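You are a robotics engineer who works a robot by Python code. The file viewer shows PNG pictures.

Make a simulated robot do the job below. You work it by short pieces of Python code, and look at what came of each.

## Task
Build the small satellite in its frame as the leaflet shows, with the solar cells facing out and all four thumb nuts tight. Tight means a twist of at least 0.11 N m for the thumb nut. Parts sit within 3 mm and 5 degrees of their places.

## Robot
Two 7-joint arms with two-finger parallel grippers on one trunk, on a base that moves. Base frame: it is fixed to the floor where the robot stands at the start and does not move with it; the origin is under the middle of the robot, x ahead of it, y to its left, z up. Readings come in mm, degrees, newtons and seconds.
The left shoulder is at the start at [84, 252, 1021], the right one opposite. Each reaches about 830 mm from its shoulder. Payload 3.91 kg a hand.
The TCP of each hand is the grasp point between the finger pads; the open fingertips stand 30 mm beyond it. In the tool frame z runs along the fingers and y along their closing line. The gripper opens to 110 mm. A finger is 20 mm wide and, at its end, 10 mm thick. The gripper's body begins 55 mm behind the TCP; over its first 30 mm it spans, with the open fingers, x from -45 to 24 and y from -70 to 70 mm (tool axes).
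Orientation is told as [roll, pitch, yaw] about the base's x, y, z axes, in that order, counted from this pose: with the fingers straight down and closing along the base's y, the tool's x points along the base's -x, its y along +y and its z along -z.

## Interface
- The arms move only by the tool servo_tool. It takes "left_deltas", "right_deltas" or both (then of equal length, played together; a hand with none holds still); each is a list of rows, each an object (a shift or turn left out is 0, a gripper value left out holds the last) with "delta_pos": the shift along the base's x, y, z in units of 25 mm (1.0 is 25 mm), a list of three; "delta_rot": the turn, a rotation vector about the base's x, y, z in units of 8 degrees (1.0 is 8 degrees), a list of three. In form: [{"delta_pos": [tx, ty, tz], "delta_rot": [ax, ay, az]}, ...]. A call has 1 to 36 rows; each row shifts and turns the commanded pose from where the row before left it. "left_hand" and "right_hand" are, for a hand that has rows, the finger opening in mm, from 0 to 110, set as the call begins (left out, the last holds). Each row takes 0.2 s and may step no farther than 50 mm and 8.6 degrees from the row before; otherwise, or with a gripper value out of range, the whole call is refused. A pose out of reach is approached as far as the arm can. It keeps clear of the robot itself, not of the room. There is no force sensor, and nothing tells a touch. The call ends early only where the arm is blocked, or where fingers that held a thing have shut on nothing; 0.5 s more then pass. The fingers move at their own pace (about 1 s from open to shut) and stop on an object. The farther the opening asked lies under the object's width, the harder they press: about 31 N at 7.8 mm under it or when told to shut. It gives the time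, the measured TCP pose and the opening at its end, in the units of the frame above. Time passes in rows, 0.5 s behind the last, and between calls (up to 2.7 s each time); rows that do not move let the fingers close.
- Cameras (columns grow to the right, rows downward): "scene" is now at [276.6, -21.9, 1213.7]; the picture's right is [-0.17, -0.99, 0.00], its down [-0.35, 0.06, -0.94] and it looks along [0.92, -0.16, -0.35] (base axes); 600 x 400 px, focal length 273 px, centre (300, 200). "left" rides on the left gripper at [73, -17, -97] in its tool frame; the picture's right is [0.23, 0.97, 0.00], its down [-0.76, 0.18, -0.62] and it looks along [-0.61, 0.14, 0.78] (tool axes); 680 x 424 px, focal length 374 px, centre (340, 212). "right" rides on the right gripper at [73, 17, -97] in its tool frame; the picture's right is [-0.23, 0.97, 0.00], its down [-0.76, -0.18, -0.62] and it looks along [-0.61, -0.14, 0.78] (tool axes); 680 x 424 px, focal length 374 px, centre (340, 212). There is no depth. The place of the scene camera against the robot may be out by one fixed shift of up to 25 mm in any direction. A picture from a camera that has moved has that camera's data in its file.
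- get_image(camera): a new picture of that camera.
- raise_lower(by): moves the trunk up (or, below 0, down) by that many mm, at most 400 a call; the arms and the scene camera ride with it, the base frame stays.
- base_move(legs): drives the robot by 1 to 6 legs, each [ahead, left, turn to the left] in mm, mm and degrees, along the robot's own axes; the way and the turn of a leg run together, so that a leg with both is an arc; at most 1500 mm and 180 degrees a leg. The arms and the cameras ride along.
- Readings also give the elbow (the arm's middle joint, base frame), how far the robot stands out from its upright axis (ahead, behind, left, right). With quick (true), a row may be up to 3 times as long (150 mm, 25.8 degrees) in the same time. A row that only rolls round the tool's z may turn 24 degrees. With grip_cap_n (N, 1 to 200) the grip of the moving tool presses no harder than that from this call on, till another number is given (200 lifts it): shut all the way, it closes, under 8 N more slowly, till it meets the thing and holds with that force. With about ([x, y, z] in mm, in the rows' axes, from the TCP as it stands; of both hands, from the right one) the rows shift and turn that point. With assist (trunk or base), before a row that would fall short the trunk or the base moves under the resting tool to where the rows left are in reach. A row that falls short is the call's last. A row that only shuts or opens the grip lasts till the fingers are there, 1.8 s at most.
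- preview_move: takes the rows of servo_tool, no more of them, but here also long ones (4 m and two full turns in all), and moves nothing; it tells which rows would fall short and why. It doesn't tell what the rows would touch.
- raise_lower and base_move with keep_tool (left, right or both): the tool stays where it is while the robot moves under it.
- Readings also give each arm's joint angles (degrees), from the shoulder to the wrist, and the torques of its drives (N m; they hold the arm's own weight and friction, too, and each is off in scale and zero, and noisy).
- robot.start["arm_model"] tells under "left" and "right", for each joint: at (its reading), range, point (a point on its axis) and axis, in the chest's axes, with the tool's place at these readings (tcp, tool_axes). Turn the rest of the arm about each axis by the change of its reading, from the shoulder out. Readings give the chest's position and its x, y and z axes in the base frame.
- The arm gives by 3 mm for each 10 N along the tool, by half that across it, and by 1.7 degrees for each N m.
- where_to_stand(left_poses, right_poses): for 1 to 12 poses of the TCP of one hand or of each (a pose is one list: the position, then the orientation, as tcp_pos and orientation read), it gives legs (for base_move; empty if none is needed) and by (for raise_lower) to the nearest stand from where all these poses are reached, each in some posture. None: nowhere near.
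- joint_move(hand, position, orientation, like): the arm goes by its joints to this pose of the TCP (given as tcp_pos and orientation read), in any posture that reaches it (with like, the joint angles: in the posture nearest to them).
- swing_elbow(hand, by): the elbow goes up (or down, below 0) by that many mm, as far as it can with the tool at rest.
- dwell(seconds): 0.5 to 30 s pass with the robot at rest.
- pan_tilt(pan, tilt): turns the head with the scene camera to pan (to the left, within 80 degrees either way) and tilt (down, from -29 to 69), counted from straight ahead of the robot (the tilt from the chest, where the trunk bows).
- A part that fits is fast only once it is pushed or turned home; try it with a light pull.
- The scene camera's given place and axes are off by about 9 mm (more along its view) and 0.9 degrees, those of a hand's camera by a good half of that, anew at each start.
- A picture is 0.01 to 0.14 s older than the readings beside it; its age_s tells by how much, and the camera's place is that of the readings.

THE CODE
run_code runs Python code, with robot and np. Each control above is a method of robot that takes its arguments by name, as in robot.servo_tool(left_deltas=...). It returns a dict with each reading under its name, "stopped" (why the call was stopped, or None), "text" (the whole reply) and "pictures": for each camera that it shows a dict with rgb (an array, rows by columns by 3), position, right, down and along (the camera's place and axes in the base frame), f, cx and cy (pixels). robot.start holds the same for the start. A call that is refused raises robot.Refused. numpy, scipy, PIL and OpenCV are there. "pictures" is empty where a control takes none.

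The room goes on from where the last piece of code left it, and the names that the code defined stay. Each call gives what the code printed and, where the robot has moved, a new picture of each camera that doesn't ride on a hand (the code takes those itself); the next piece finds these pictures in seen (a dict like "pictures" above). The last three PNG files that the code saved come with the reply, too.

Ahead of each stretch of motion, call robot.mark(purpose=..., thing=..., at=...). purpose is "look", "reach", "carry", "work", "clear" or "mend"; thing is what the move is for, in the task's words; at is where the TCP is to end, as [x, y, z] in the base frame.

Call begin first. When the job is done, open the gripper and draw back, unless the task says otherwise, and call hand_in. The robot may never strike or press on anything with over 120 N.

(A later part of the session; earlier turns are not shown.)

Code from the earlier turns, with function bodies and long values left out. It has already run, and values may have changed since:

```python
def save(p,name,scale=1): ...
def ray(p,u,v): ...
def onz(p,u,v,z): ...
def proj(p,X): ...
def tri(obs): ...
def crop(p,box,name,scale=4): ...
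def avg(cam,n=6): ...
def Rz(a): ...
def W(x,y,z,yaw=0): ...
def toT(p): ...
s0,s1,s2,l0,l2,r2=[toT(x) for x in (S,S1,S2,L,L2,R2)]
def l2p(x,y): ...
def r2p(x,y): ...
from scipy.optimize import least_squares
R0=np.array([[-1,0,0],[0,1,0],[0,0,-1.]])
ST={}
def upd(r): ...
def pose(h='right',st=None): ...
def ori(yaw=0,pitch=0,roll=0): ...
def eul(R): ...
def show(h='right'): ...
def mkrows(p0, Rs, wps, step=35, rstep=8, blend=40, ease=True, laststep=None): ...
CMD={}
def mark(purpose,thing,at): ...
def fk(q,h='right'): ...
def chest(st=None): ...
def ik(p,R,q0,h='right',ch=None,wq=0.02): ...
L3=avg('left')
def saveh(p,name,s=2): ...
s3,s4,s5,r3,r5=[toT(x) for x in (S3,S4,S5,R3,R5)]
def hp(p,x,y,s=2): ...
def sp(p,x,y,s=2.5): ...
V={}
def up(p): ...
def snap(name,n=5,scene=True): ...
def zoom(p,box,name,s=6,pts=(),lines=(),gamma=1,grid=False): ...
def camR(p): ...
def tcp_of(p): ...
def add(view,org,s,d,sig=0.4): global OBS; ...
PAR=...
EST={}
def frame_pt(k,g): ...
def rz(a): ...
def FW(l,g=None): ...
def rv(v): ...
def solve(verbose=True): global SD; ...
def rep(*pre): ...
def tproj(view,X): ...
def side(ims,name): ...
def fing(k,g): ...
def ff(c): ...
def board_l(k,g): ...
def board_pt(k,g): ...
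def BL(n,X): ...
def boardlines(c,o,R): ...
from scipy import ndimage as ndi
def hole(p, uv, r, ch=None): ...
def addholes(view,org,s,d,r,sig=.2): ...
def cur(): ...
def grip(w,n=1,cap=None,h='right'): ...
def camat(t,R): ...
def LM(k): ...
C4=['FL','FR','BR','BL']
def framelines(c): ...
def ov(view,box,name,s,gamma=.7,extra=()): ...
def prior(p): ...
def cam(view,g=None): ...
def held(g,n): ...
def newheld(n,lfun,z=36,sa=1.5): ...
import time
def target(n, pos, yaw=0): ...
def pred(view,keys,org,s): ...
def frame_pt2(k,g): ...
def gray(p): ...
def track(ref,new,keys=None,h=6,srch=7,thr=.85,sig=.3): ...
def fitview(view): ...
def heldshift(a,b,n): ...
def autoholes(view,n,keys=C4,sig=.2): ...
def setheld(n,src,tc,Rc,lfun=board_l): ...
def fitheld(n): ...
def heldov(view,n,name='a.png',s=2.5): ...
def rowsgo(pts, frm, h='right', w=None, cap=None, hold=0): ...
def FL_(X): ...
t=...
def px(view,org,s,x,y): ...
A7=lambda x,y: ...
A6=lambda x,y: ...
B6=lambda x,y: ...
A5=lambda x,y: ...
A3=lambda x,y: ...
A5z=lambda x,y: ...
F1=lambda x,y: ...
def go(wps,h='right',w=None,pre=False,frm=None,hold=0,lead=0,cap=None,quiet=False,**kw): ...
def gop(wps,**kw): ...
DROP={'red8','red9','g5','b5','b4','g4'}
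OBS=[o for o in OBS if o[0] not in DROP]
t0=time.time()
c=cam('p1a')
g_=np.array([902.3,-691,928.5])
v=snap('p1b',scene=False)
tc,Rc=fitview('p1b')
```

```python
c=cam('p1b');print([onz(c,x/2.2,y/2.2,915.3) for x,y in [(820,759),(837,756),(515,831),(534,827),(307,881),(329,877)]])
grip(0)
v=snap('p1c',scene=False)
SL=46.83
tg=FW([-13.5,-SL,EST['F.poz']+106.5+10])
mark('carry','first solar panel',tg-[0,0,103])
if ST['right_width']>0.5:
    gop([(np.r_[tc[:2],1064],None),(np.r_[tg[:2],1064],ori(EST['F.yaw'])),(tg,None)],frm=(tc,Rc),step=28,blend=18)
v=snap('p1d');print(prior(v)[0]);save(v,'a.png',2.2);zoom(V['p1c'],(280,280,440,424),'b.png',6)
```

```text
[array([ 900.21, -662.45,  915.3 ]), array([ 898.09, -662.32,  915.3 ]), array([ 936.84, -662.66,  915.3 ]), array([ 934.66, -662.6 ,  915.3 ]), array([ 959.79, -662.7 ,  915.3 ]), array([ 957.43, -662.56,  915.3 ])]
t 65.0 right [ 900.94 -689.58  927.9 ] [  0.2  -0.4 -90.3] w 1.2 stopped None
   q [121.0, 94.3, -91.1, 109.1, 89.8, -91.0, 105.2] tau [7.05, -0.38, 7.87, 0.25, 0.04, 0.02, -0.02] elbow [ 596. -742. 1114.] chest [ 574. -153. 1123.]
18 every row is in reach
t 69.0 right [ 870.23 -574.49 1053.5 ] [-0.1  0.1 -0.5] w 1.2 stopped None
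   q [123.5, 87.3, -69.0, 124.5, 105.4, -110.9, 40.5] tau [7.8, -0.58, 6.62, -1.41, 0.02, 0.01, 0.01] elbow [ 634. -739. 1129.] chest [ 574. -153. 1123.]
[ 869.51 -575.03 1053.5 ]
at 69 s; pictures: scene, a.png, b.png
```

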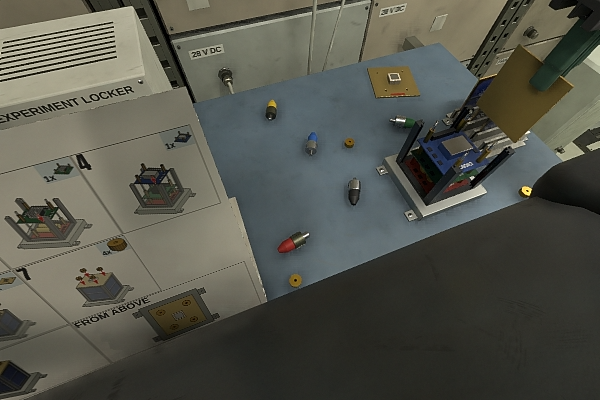

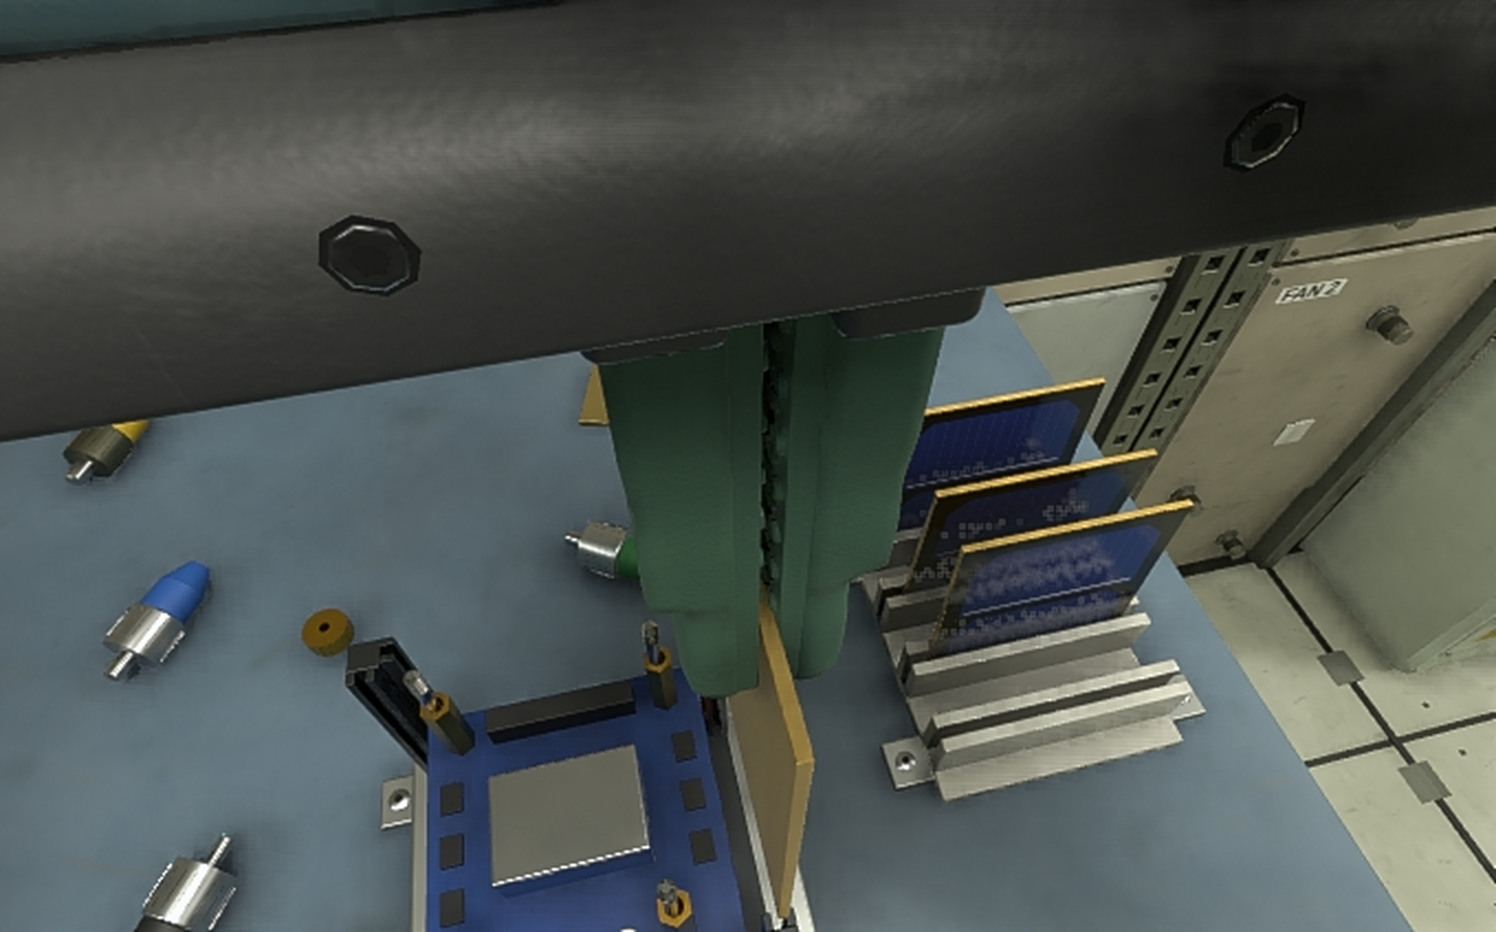

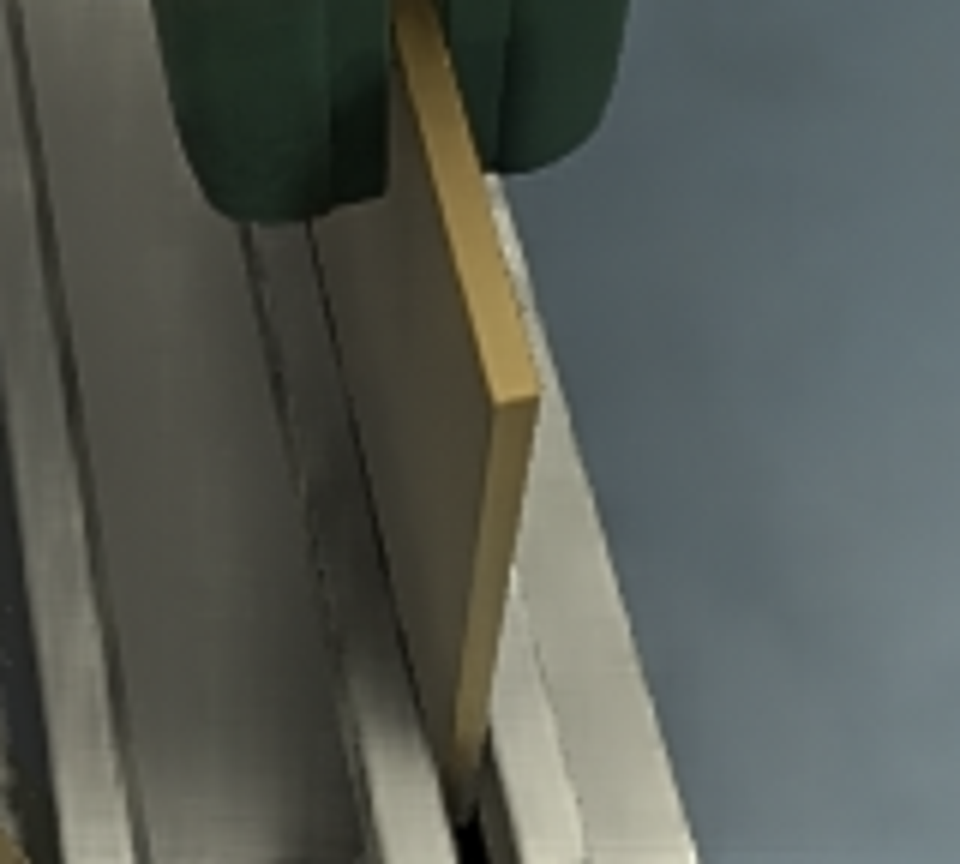

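```python
track('red7','p1d',keys=['ra','rb','rc','rd','re','rf','rg','rk2','F.eoBL','F.eiBL','F.scBL'],thr=.8);track('f1','p1d',keys=['nutB','F.poBL'],thr=.8)
tc,Rc=fitview('p1d');print(tc,eul(Rc))
def postlines(c,ks=C4):
    L_=[];z=EST['F.poz']
    for k in ks:
        sx=1 if k[0]=='B' else -1; sy=1 if k[1]=='L' else -1
        h=[(50.45,50.45),(38.5,50.45),(38.5,48.4),(42.1,48.4),(42.1,45.25),(38.5,45.25),(38.5,43.3),(42.1,43.3),(42.1,42.1)]
        h=h+[(b,a) for a,b in h[::-1]]
        L_.append(proj(c,FW([[sx*a,sy*b,z] for a,b in h])))
    return L_
c=cam('p1d')
side([zoom(V['p1d'],(320,300,385,424),'a.png',9,gamma=.7),zoom(V['p1d'],(340,394,370,424),'a.png',24,gamma=.7,lines=postlines(c))],'a.png')
zoom(V['p1d'],(140,270,330,424),'b.png',7,gamma=.7,lines=postlines(c),pts=proj(c,[LM('F.rt'+k) for k in C4]))
```

```text
tracked ['ra', 'rb', 'rc', 'rd', 're', 'rf', 'rk2', 'F.eoBL', 'F.eiBL', 'F.scBL']
tracked ['nutB']
p1d n 11 med 0.14 d [ 0.1  -0.35  0.71 -0.02 -0.01  0.03] dropped []
[ 869.61 -575.38 1054.22] [-0.08  0.03 -0.41]
at 69 s; pictures: a.png, b.png
```

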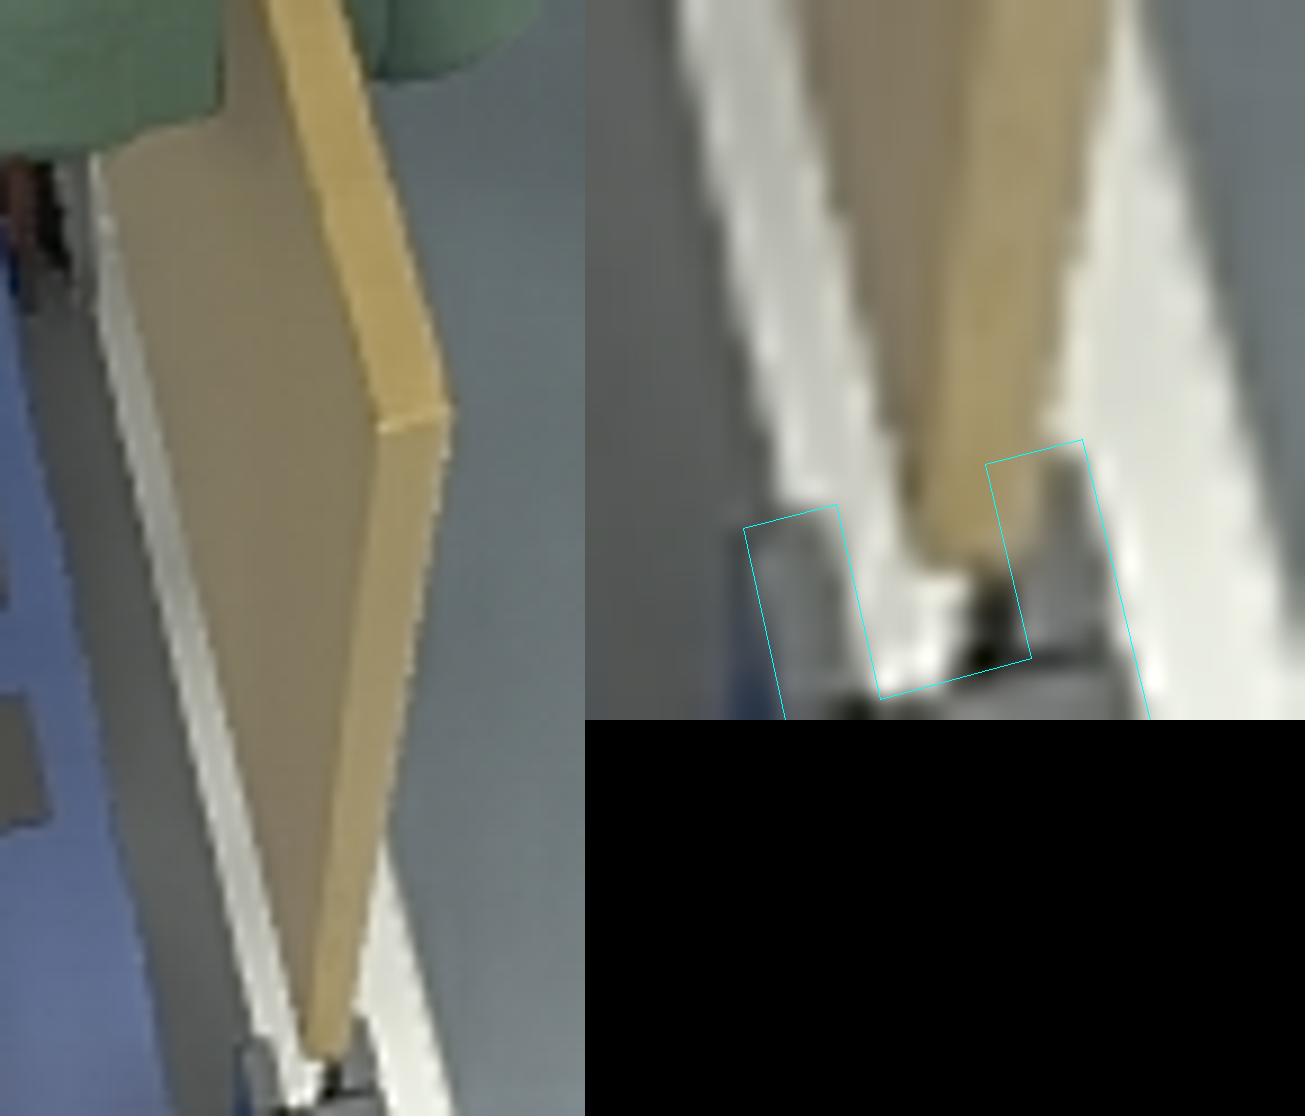

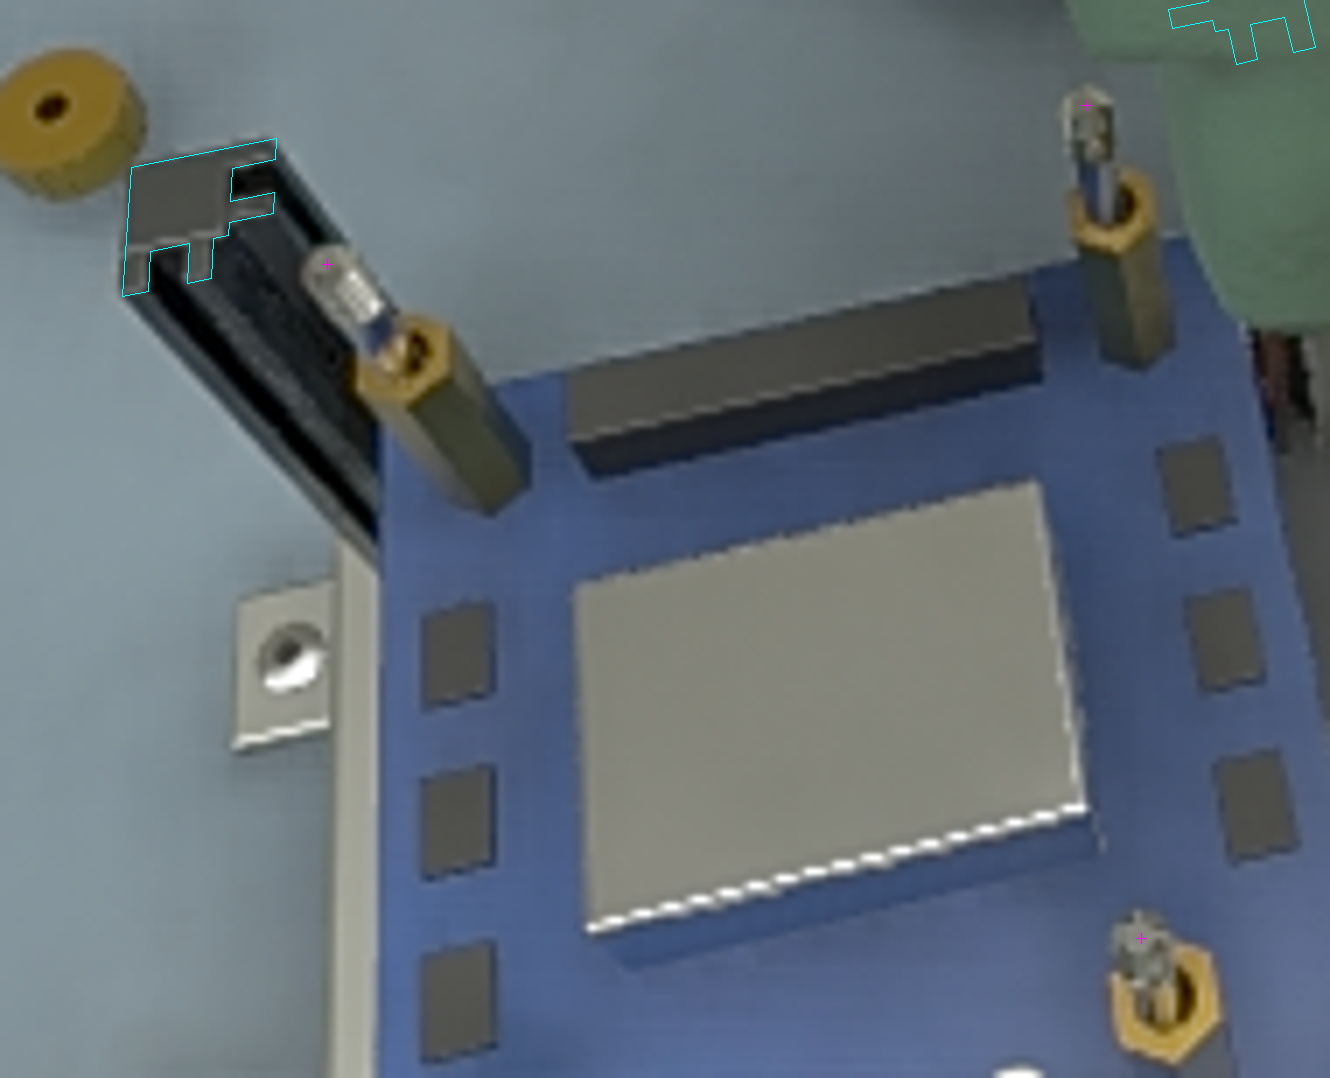

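```python
PW,PH,PT=83.0,93.0,2.2
def edgepts(p,a,b,n,srch=2.0):
    # subpixel edge points near image segment a-b
    a,b=np.array(a),np.array(b); d=(b-a)/np.linalg.norm(b-a); nn=np.array([-d[1],d[0]]); out=[]
    ss=np.arange(-srch-.5,srch+.51,.125)
    for f in np.linspace(0,1,n):
        c_=a+(b-a)*f
        if not(2<c_[0]<678 and 2<c_[1]<422): continue
        P_=c_+ss[:,None,None]*nn+np.array([-1.5,-.5,.5,1.5])[None,:,None]*d
        pr=np.stack([ndi.map_coordinates(p.setdefault('spl',[None]*3)[k] if p.setdefault('spl',[None]*3)[k] is not None else p['spl'].__setitem__(k,ndi.spline_filter(p['rgb'][...,k])) or p['spl'][k],[P_[...,1]-.5,P_[...,0]-.5],order=3,prefilter=False,mode='mirror').mean(1) for k in range(3)],1)
        g=np.linalg.norm(np.gradient(pr,axis=0),axis=1); k=4+g[4:-4].argmax()
        if k in(4,len(ss)-5) or g[k]<.6: continue
        out.append(c_+nn*ss[k])
    return np.array(out).reshape(-1,2)
def edgefit(p,segfun,x0,mu,sg,its=(2.5,1.5,1.2),extra=None,sig=.3):
    x=np.array(x0,float)
    for sr in its:
        E=[edgepts(p,a,b,max(2,int(np.linalg.norm(a-b)/4)),sr) for a,b in segfun(x)]
        def f(x,raw=False):
            r=[]
            for (a,b),e in zip(segfun(x),E):
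                d=(b-a)/np.linalg.norm(b-a); r.append((e-a)@np.array([-d[1],d[0]]))
            if raw: return r
            z=np.concatenate(r)/sig; z=np.sign(z)*np.sqrt(2*np.log1p(z*z/2))
            return np.r_[z,(x-mu)/sg,extra(x) if extra else []]
        s=least_squares(f,x); x=s.x
    print('edge n/mean/sd',[(len(r),round(float(np.median(r)),2),round(float(r.std()),2)) for r in f(x,True) if len(r)])
    return x,np.sqrt(np.diag(np.linalg.inv(s.jac.T@s.jac)))
CT=camat(np.zeros(3),np.eye(3))
def panelsegs(x):
    o,Rh=x[:3],R0.T@rv(x[3:6]); w,h,t_=PW/2,x[6],x[7]/2
    fx=o[0]-12   # local x at which the fingers begin
    S_=[[(-w,t_,h-4),(-w,t_,3)],[(-w,-t_,h-4),(-w,-t_,3)],[(-w+1,t_,h),(fx,t_,h)],[(-w+1,-t_,h),(fx,-t_,h)],[(-w+2,t_,0),(fx+30,t_,0)],[(-w,.3,h),(-w,-.3,h)],[(-w,.15,0),(-w,-.15,0)]]
    return [proj(CT,o+np.array(s)@Rh.T) for s in S_]
def fitpanel(view,n,uvtop,pitch0,z0):
    o,d=ray(CT,*uvtop); X=o+d*(z0-PH-o[2])/d[2]
    mu=np.array([X[0]-PW/2,0,z0,0,pitch0,0,PH,PT]); sg=np.array([3,.5,.6,.25,1,.12,.5,.1])
    x,sd=edgefit(V[view],panelsegs,mu,mu,sg); print(n,x,sd)
    EST.update(zip([n+'.'+k for k in 'xyzabc'],x[:6])); return x
x=fitpanel('p1d','@P1',(320+415/9,300+423/9),0.2,927.94-915.3+PH)
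def panelerr(view,n,yaw):
    tc,Rc=cam(view)['tcp'];o,Rh=held(EST,n)
    return np.array([FL_(tc+Rc@(o+Rh@np.array(l)))@rz(yaw) for l in [(-PW/2,0,0),(PW/2,0,0),(0,0,PH)]])
print(panelerr('p1d','@P1',0))
c=cam('p1d');print('P2 corners',onz(c,962/2.2,550/2.2,915.3),onz(c,1192/2.2,503/2.2,915.3),onz(c,937/2.2,494/2.2,915.3),onz(c,1157/2.2,452/2.2,915.3))
zoom(V['p1d'],(320,300,385,424),'a.png',9,gamma=.7,lines=panelsegs(x));zoom(V['p1d'],(410,165,555,265),'b.png',10,gamma=.8)
```

```text
edge n/mean/sd [(14, 0.12, 0.12), (16, 0.01, 0.25), (13, 0.08, 0.2), (13, 0.06, 0.15), (23, 0.04, 0.08), (2, 0.19, 0.06), (2, 0.32, 0.06)]
@P1 [-12.67   0.01 105.54   0.04   0.46  -0.06  93.12   2.27] [0.14 0.06 0.59 0.05 0.12 0.07 0.49 0.03]
[[-42.52 -46.7  130.53]
 [ 40.47 -47.06 129.82]
 [ -0.23 -46.83 223.17]]
P2 corners [ 936.47 -662.24  915.3 ] [ 935.91 -745.76  915.3 ] [ 959.8  -662.79  915.3 ] [ 959.01 -746.24  915.3 ]
at 69 s; pictures: a.png, b.png
```

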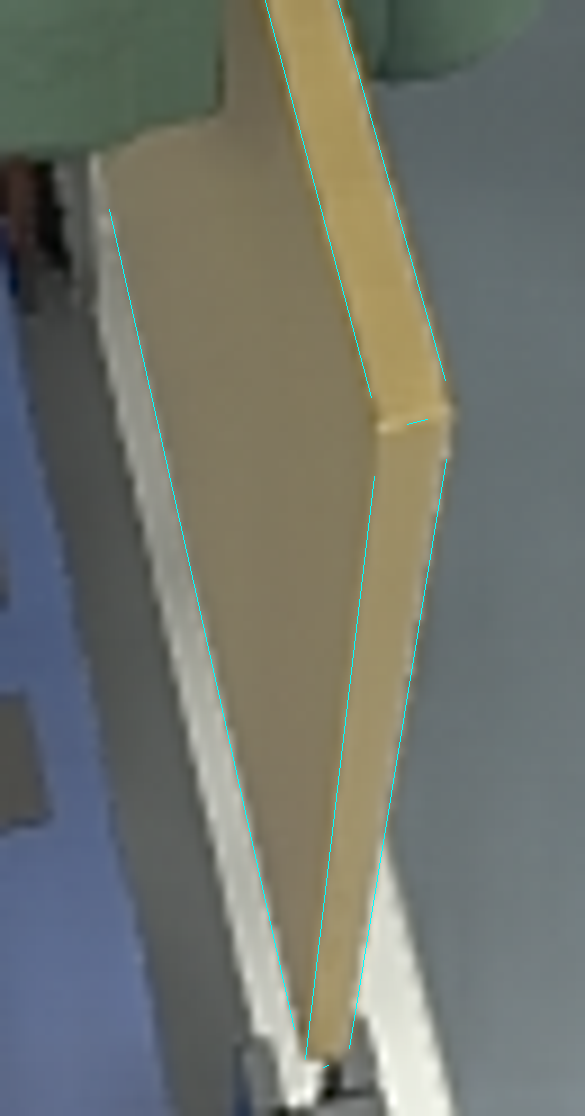

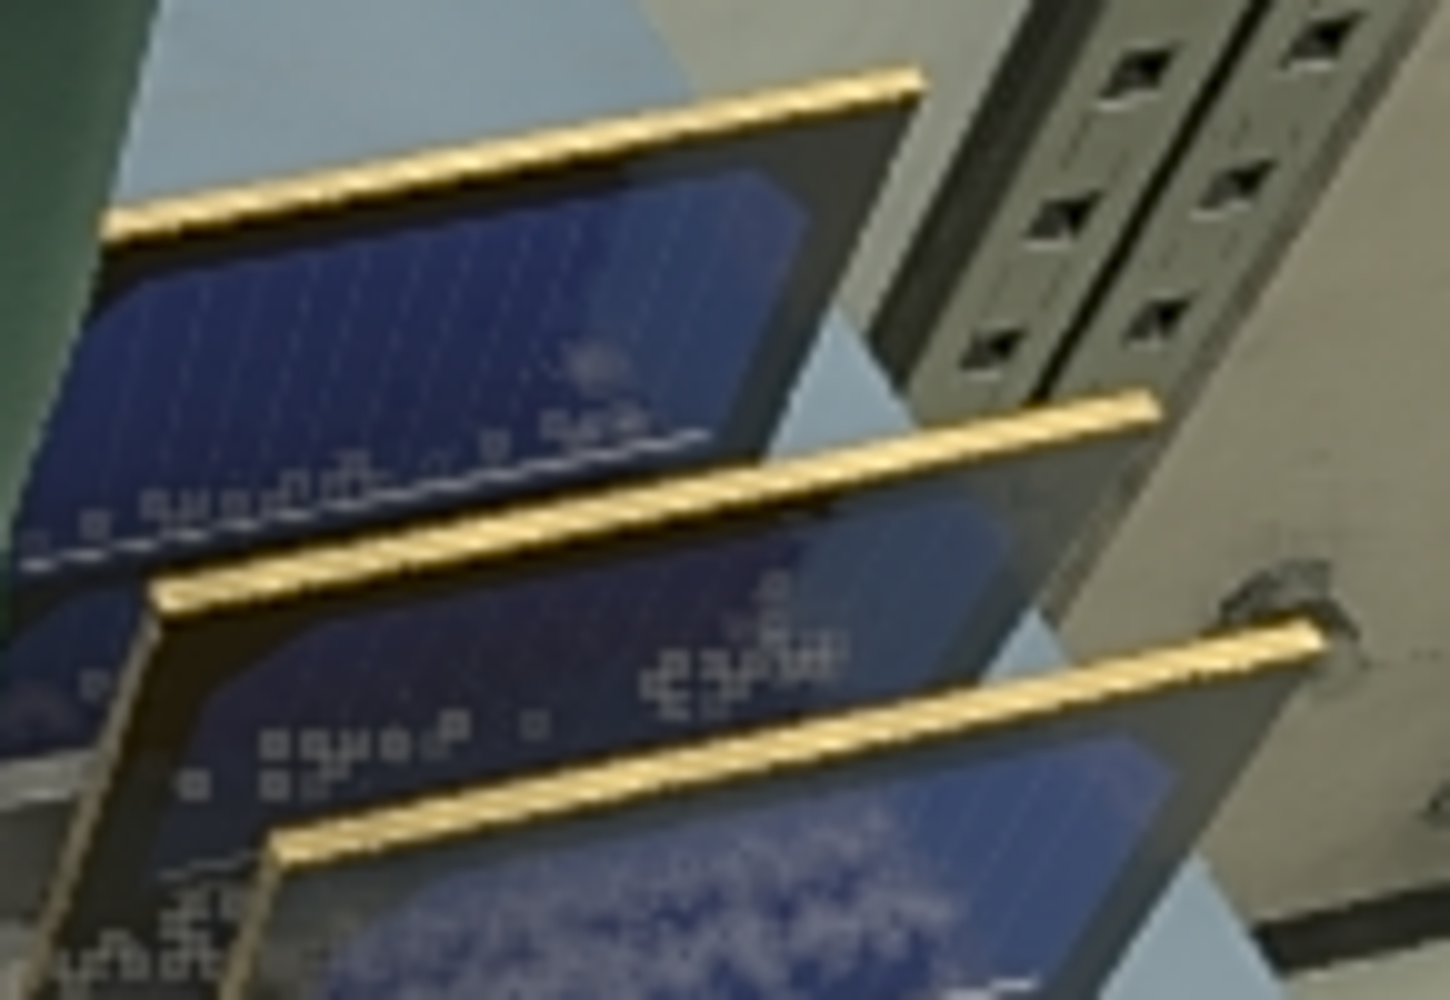

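```python
Q_=[onz(c,410+x_/10,165+y_/10,915.3) for x_,y_ in [(270,848),(1322,632),(153,597),(1157,402)]];print(Q_,np.linalg.norm(Q_[0]-Q_[1]),np.linalg.norm(Q_[2]-Q_[3]))
add('p1d',(140,270),7,{'F.poBL':(131,166),'F.pyBL':(277,138),'F.pxBL':(121,297)},.3)
add('p1d',(340-585/24,394),24,{'F.pxFR':(1080,445)},.3)
tc,Rc=fitview('p1d')
def ptarget(n,yaw,side_,dz): 
    return target(n,rz(yaw)@[-0.1,side_*SL,0]+[0,0,EST['F.poz']+dz],yaw)
t,R=ptarget('@P1',0,-1,2.5);print(t-tc,eul(R)-eul(Rc))
go([(t,R)],frm=(tc,Rc),step=5)
v=snap('p1e',scene=False);track('p1d','p1e');tc,Rc=fitview('p1e');print(panelerr('p1e','@P1',0))
zoom(v,(335,384,375,424),'a.png',20,gamma=.7,lines=postlines(cam('p1e')))
```

```text
[array([ 936.67, -662.11,  915.3 ]), array([ 936.21, -746.26,  915.3 ]), array([ 959.77, -662.29,  915.3 ]), array([ 959.29, -746.22,  915.3 ])] 84.14696039767439 83.92737517288705
p1d n 15 med 0.14 d [ 0.08 -0.39  0.64 -0.02 -0.02  0.04] dropped []
[ 0.04 -0.03 -9.16] [ 0.03 -0.49  0.24]
t 70.0 right [ 871.43 -576.56 1044.8 ] [-0.3 -0.6 -0.1] w 1.2 stopped None
   q [122.5, 88.2, -69.6, 125.6, 104.2, -109.2, 39.8] tau [7.28, -0.49, 6.68, -1.04, -0.02, 0.04, -0.03] elbow [ 628. -734. 1126.] chest [ 574. -153. 1123.]
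tracked ['ra', 'rb', 'rc', 'rd', 're', 'rf', 'rk2', 'F.eoBL', 'F.eiBL', 'F.scBL', 'nutB', 'F.pyBL', 'F.pxBL', 'F.pxFR']
p1e n 14 med 0.16 d [-0.93  0.45  0.01  0.02  0.11  0.04] dropped ['rf', 'F.pxFR']
[[-41.93 -47.38 121.11]
 [ 41.07 -47.27 121.08]
 [ -0.4  -46.88 214.1 ]]
at 70 s; pictures: scene, a.png
```

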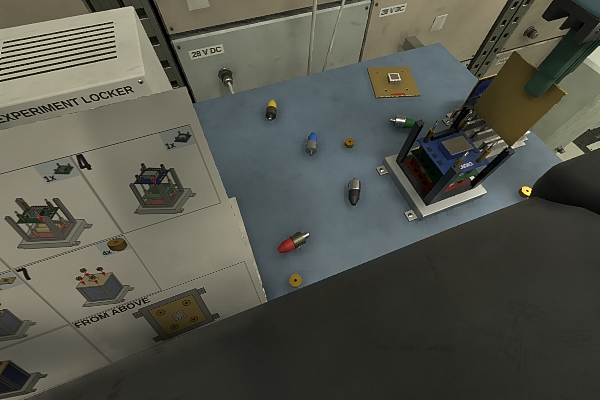

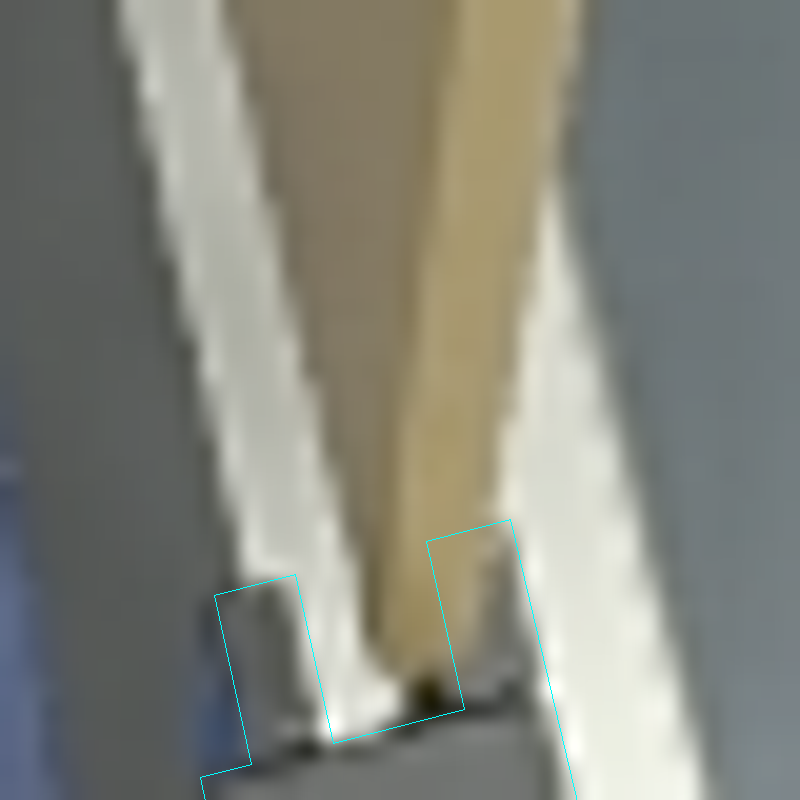

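```python
def nudge(d,rot=(0,0,0),n=1,**kw):
    p0,Rs=np.zeros(3),np.eye(3)
    return rowsgo([(np.array(d,float)*(i+1)/n,rv(np.array(rot)*(i+1)/n)) for i in range(n)],(p0,Rs),**kw)
nudge([.25,.52,-1.5])
v=snap('p1f',scene=False);track('p1d','p1f');tc,Rc=fitview('p1f');print(panelerr('p1f','@P1',0))
zoom(v,(335,384,375,424),'a.png',20,gamma=.7,lines=postlines(cam('p1f')))
```

```text
t 70.7 right [ 870.37 -574.   1043.3 ] [-0.3 -0.6 -0.1] w 1.2 stopped None
   q [122.3, 88.2, -69.6, 125.7, 104.1, -109.0, 40.0] tau [7.25, -0.81, 6.74, -0.99, -0.04, 0.07, -0.04] elbow [ 630. -739. 1124.] chest [ 574. -153. 1123.]
tracked ['ra', 'rb', 'rc', 'rd', 're', 'rf', 'rk2', 'F.eoBL', 'F.eiBL', 'F.scBL', 'nutB', 'F.pyBL', 'F.pxBL']
p1f n 13 med 0.16 d [-0.81  0.13  0.28 -0.01  0.05  0.03] dropped []
[[-41.68 -46.49 119.83]
 [ 41.32 -46.37 119.84]
 [ -0.19 -46.   212.83]]
at 71 s; pictures: scene, a.png
```

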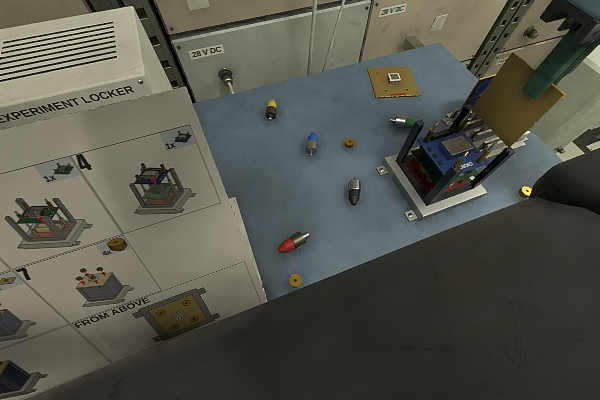

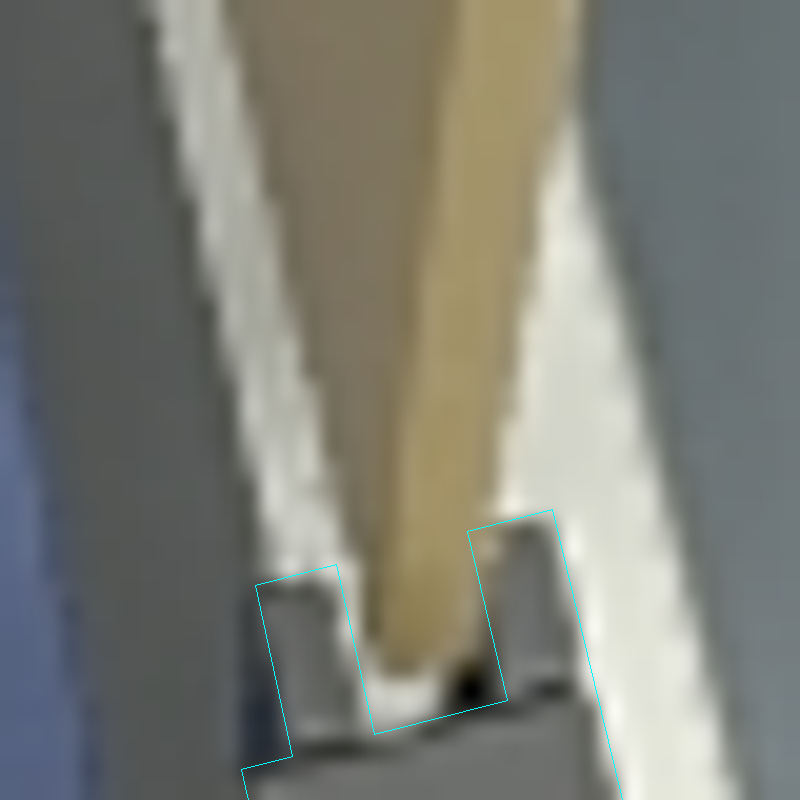

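```python
rowsgo([((0,-.25,-1),None),((0,-.3,-2.5),None),((0,-.3,-5),None)],(np.zeros(3),np.eye(3)))
v=snap('p1g',scene=False);track('p1d','p1g');tc,Rc=fitview('p1g');print(panelerr('p1g','@P1',0))
def panelshift(a,b):
    s=panelsegs(x); return [round(float(np.mean(edgepts(V[b],*s[i],8),0)[k]-np.mean(edgepts(V[a],*s[i],8),0)[k]),2) for i,k in ((5,1),(2,0))]
print(panelshift('p1d','p1g'))
zoom(v,(335,384,375,424),'a.png',20,gamma=.7,lines=postlines(cam('p1g')))
```

```text
t 71.6 right [ 869.51 -575.47 1038.7 ] [-0.2 -0.5 -0.1] w 1.2 stopped None
   q [121.6, 88.6, -70.0, 126.1, 103.5, -108.1, 39.7] tau [7.35, -0.09, 6.73, -0.87, -0.06, 0.03, -0.04] elbow [ 627. -739. 1126.] chest [ 574. -153. 1123.]
tracked ['ra', 'rb', 'rc', 'rd', 're', 'rf', 'rk2', 'F.eoBL', 'F.eiBL', 'F.scBL', 'nutB', 'F.pyBL', 'F.pxBL', 'F.pxFR']
p1g n 14 med 0.14 d [-0.23 -0.26 -0.04  0.03  0.06  0.03] dropped []
[[-42.22 -46.98 114.62]
 [ 40.78 -46.76 114.64]
 [ -0.73 -46.59 207.63]]
[0.0, -0.02]
at 72 s; pictures: scene, a.png
```

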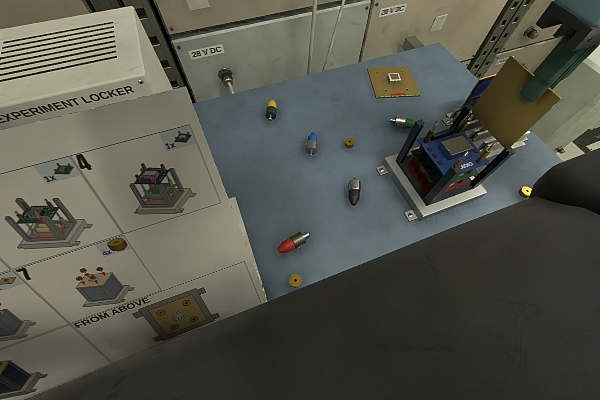

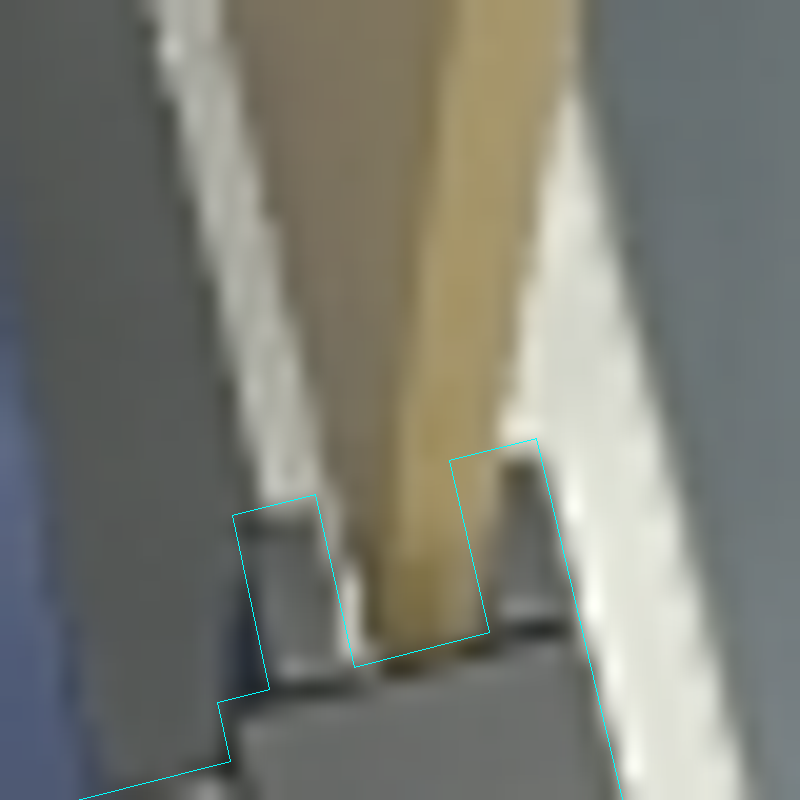

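```python
t,R=ptarget('@P1',0,-1,-93.8)
go([(t,R)],frm=(tc,Rc),step=11)
v=snap('p1h');track('b6','p1h',thr=.8);tc,Rc=fitview('p1h');print(panelerr('p1h','@P1',0),panelshift('p1d','p1h'))
zoom(v,(0,100,680,424),'a.png',2.3,gamma=.8,lines=postlines(cam('p1h')))
```

```text
t 73.9 right [ 870.23 -574.94  950.  ] [-0.1 -0.5  0. ] w 1.2 stopped None
   q [110.8, 92.3, -77.0, 129.7, 93.2, -93.5, 37.7] tau [5.26, 0.94, 5.92, -0.79, -0.64, 0.48, -0.08] elbow [ 606. -738. 1114.] chest [ 574. -152. 1123.]
tracked ['rb', 'rc', 'rd', 'rg', 'rk2']
p1h n 5 med 0.08 d [-0.64 -0.83  0.01 -0.03  0.03  0.01] dropped []
[[-42.08 -46.9   25.91]
 [ 40.92 -46.71  25.88]
 [ -0.54 -46.75 118.89]] [-0.4, -0.15]
at 74 s; pictures: scene, a.png
```

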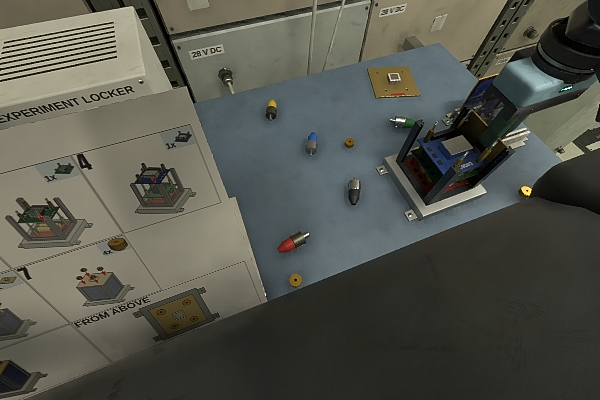

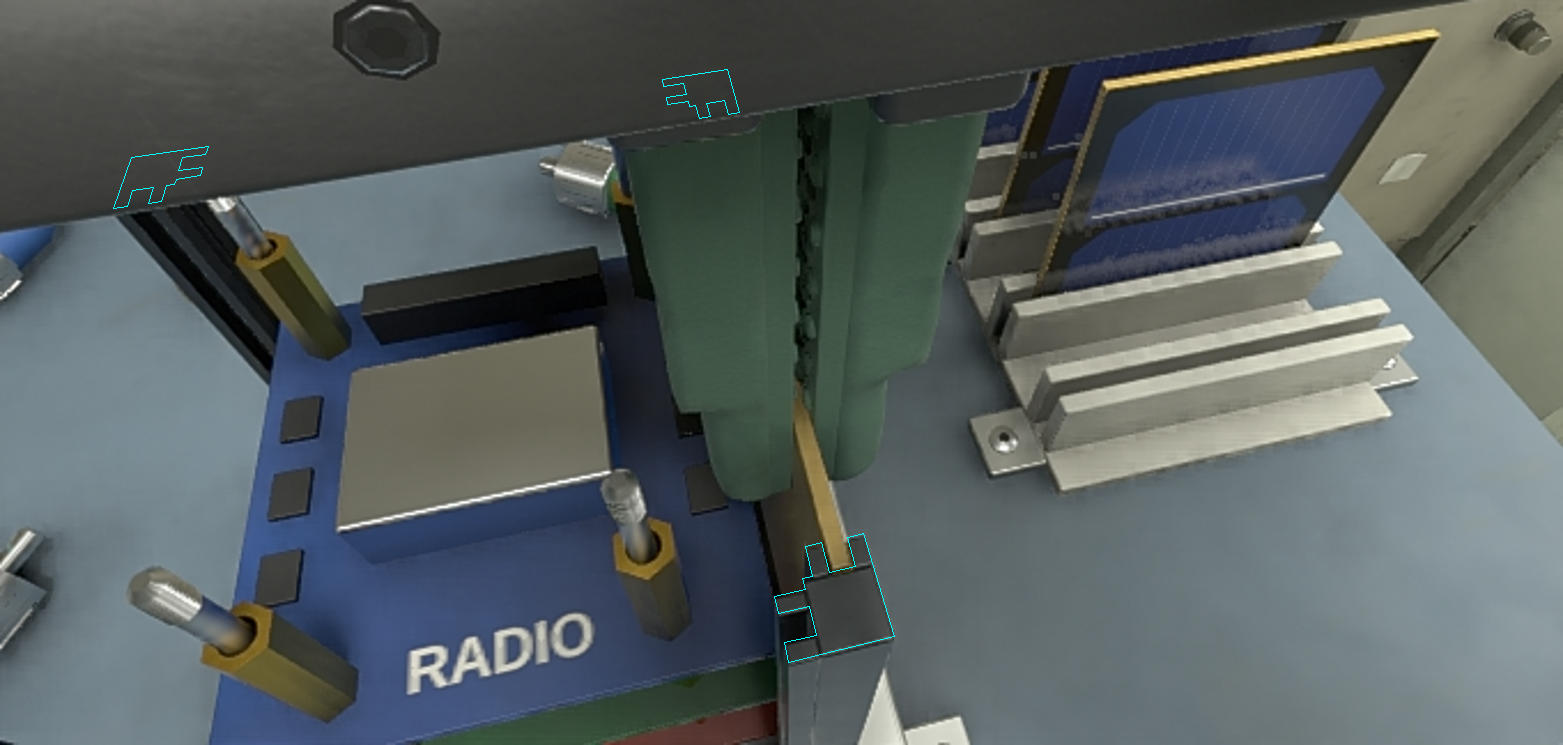

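```python
g_=np.array([932.6,-691.5,928.5])
mark('reach','second solar panel',g_)
gop([(np.r_[t[:2],998],None),((915,-655,996),ori(-65)),(g_+[0,0,36],ori(-90.35))],frm=CMD['right'],step=30,blend=18,lead=1,w=16)
v=snap('p2a',scene=False);track('p1a','p2a',keys=['nutC','tabc'],thr=.7);tc,Rc=fitview('p2a');print(tc,eul(Rc))
def racklines(c): return [proj(c,[[x_,-662.4,915.3],[x_-.45,-745.8,915.3]]) for x_ in (936.2,959.2,996.3)]
zoom(v,(0,100,680,424),'a.png',2.3,gamma=.8,lines=racklines(cam('p2a')))
```

```text
16 every row is in reach
t 77.8 right [ 933.44 -690.54  964.1 ] [  0.2   0.1 -90.8] w 16.3 stopped None
   q [105.9, 88.4, -69.8, 102.4, 91.3, -97.1, 104.9] tau [8.74, 2.89, 8.04, -0.02, 0.11, -0.01, -0.05] elbow [ 629. -737. 1116.] chest [ 574. -152. 1123.]
tracked ['nutC', 'tabc']
p2a n 2 med 0.05 d [ 0.78 -0.86 -0.27 -0.01 -0.05  0.09] dropped []
[ 934.01 -691.56  963.82] [  0.24   0.11 -90.74]
at 78 s; pictures: scene, a.png
```

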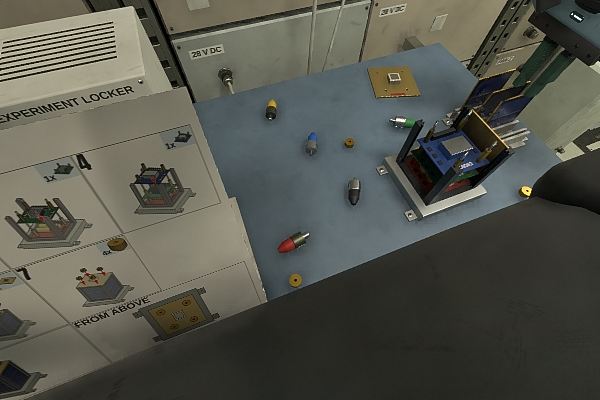

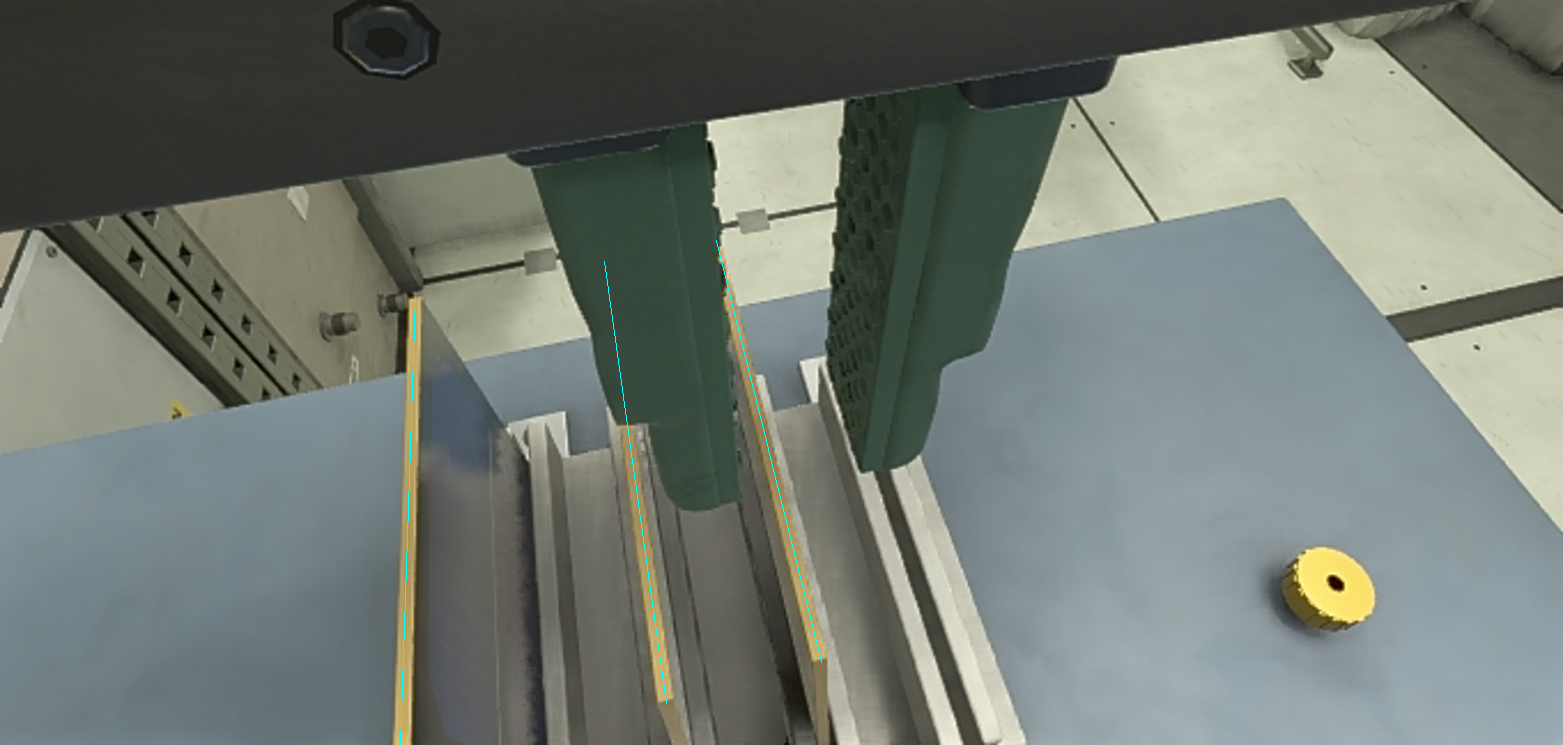

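```python
zoom(s1,(70,140,210,270),'a.png',8,gamma=.8)
zoom(s3,(0,110,300,400),'b.png',4,gamma=.8)
side([zoom(up(toT(L3)),(0,100,680,424),'c.png',1.2,gamma=.7),zoom(up(toT(avg('left'))),(0,100,680,424),'c.png',1.2,gamma=.7)],'c.png')
```

```text
at 78 s; pictures: a.png, b.png, c.png
```

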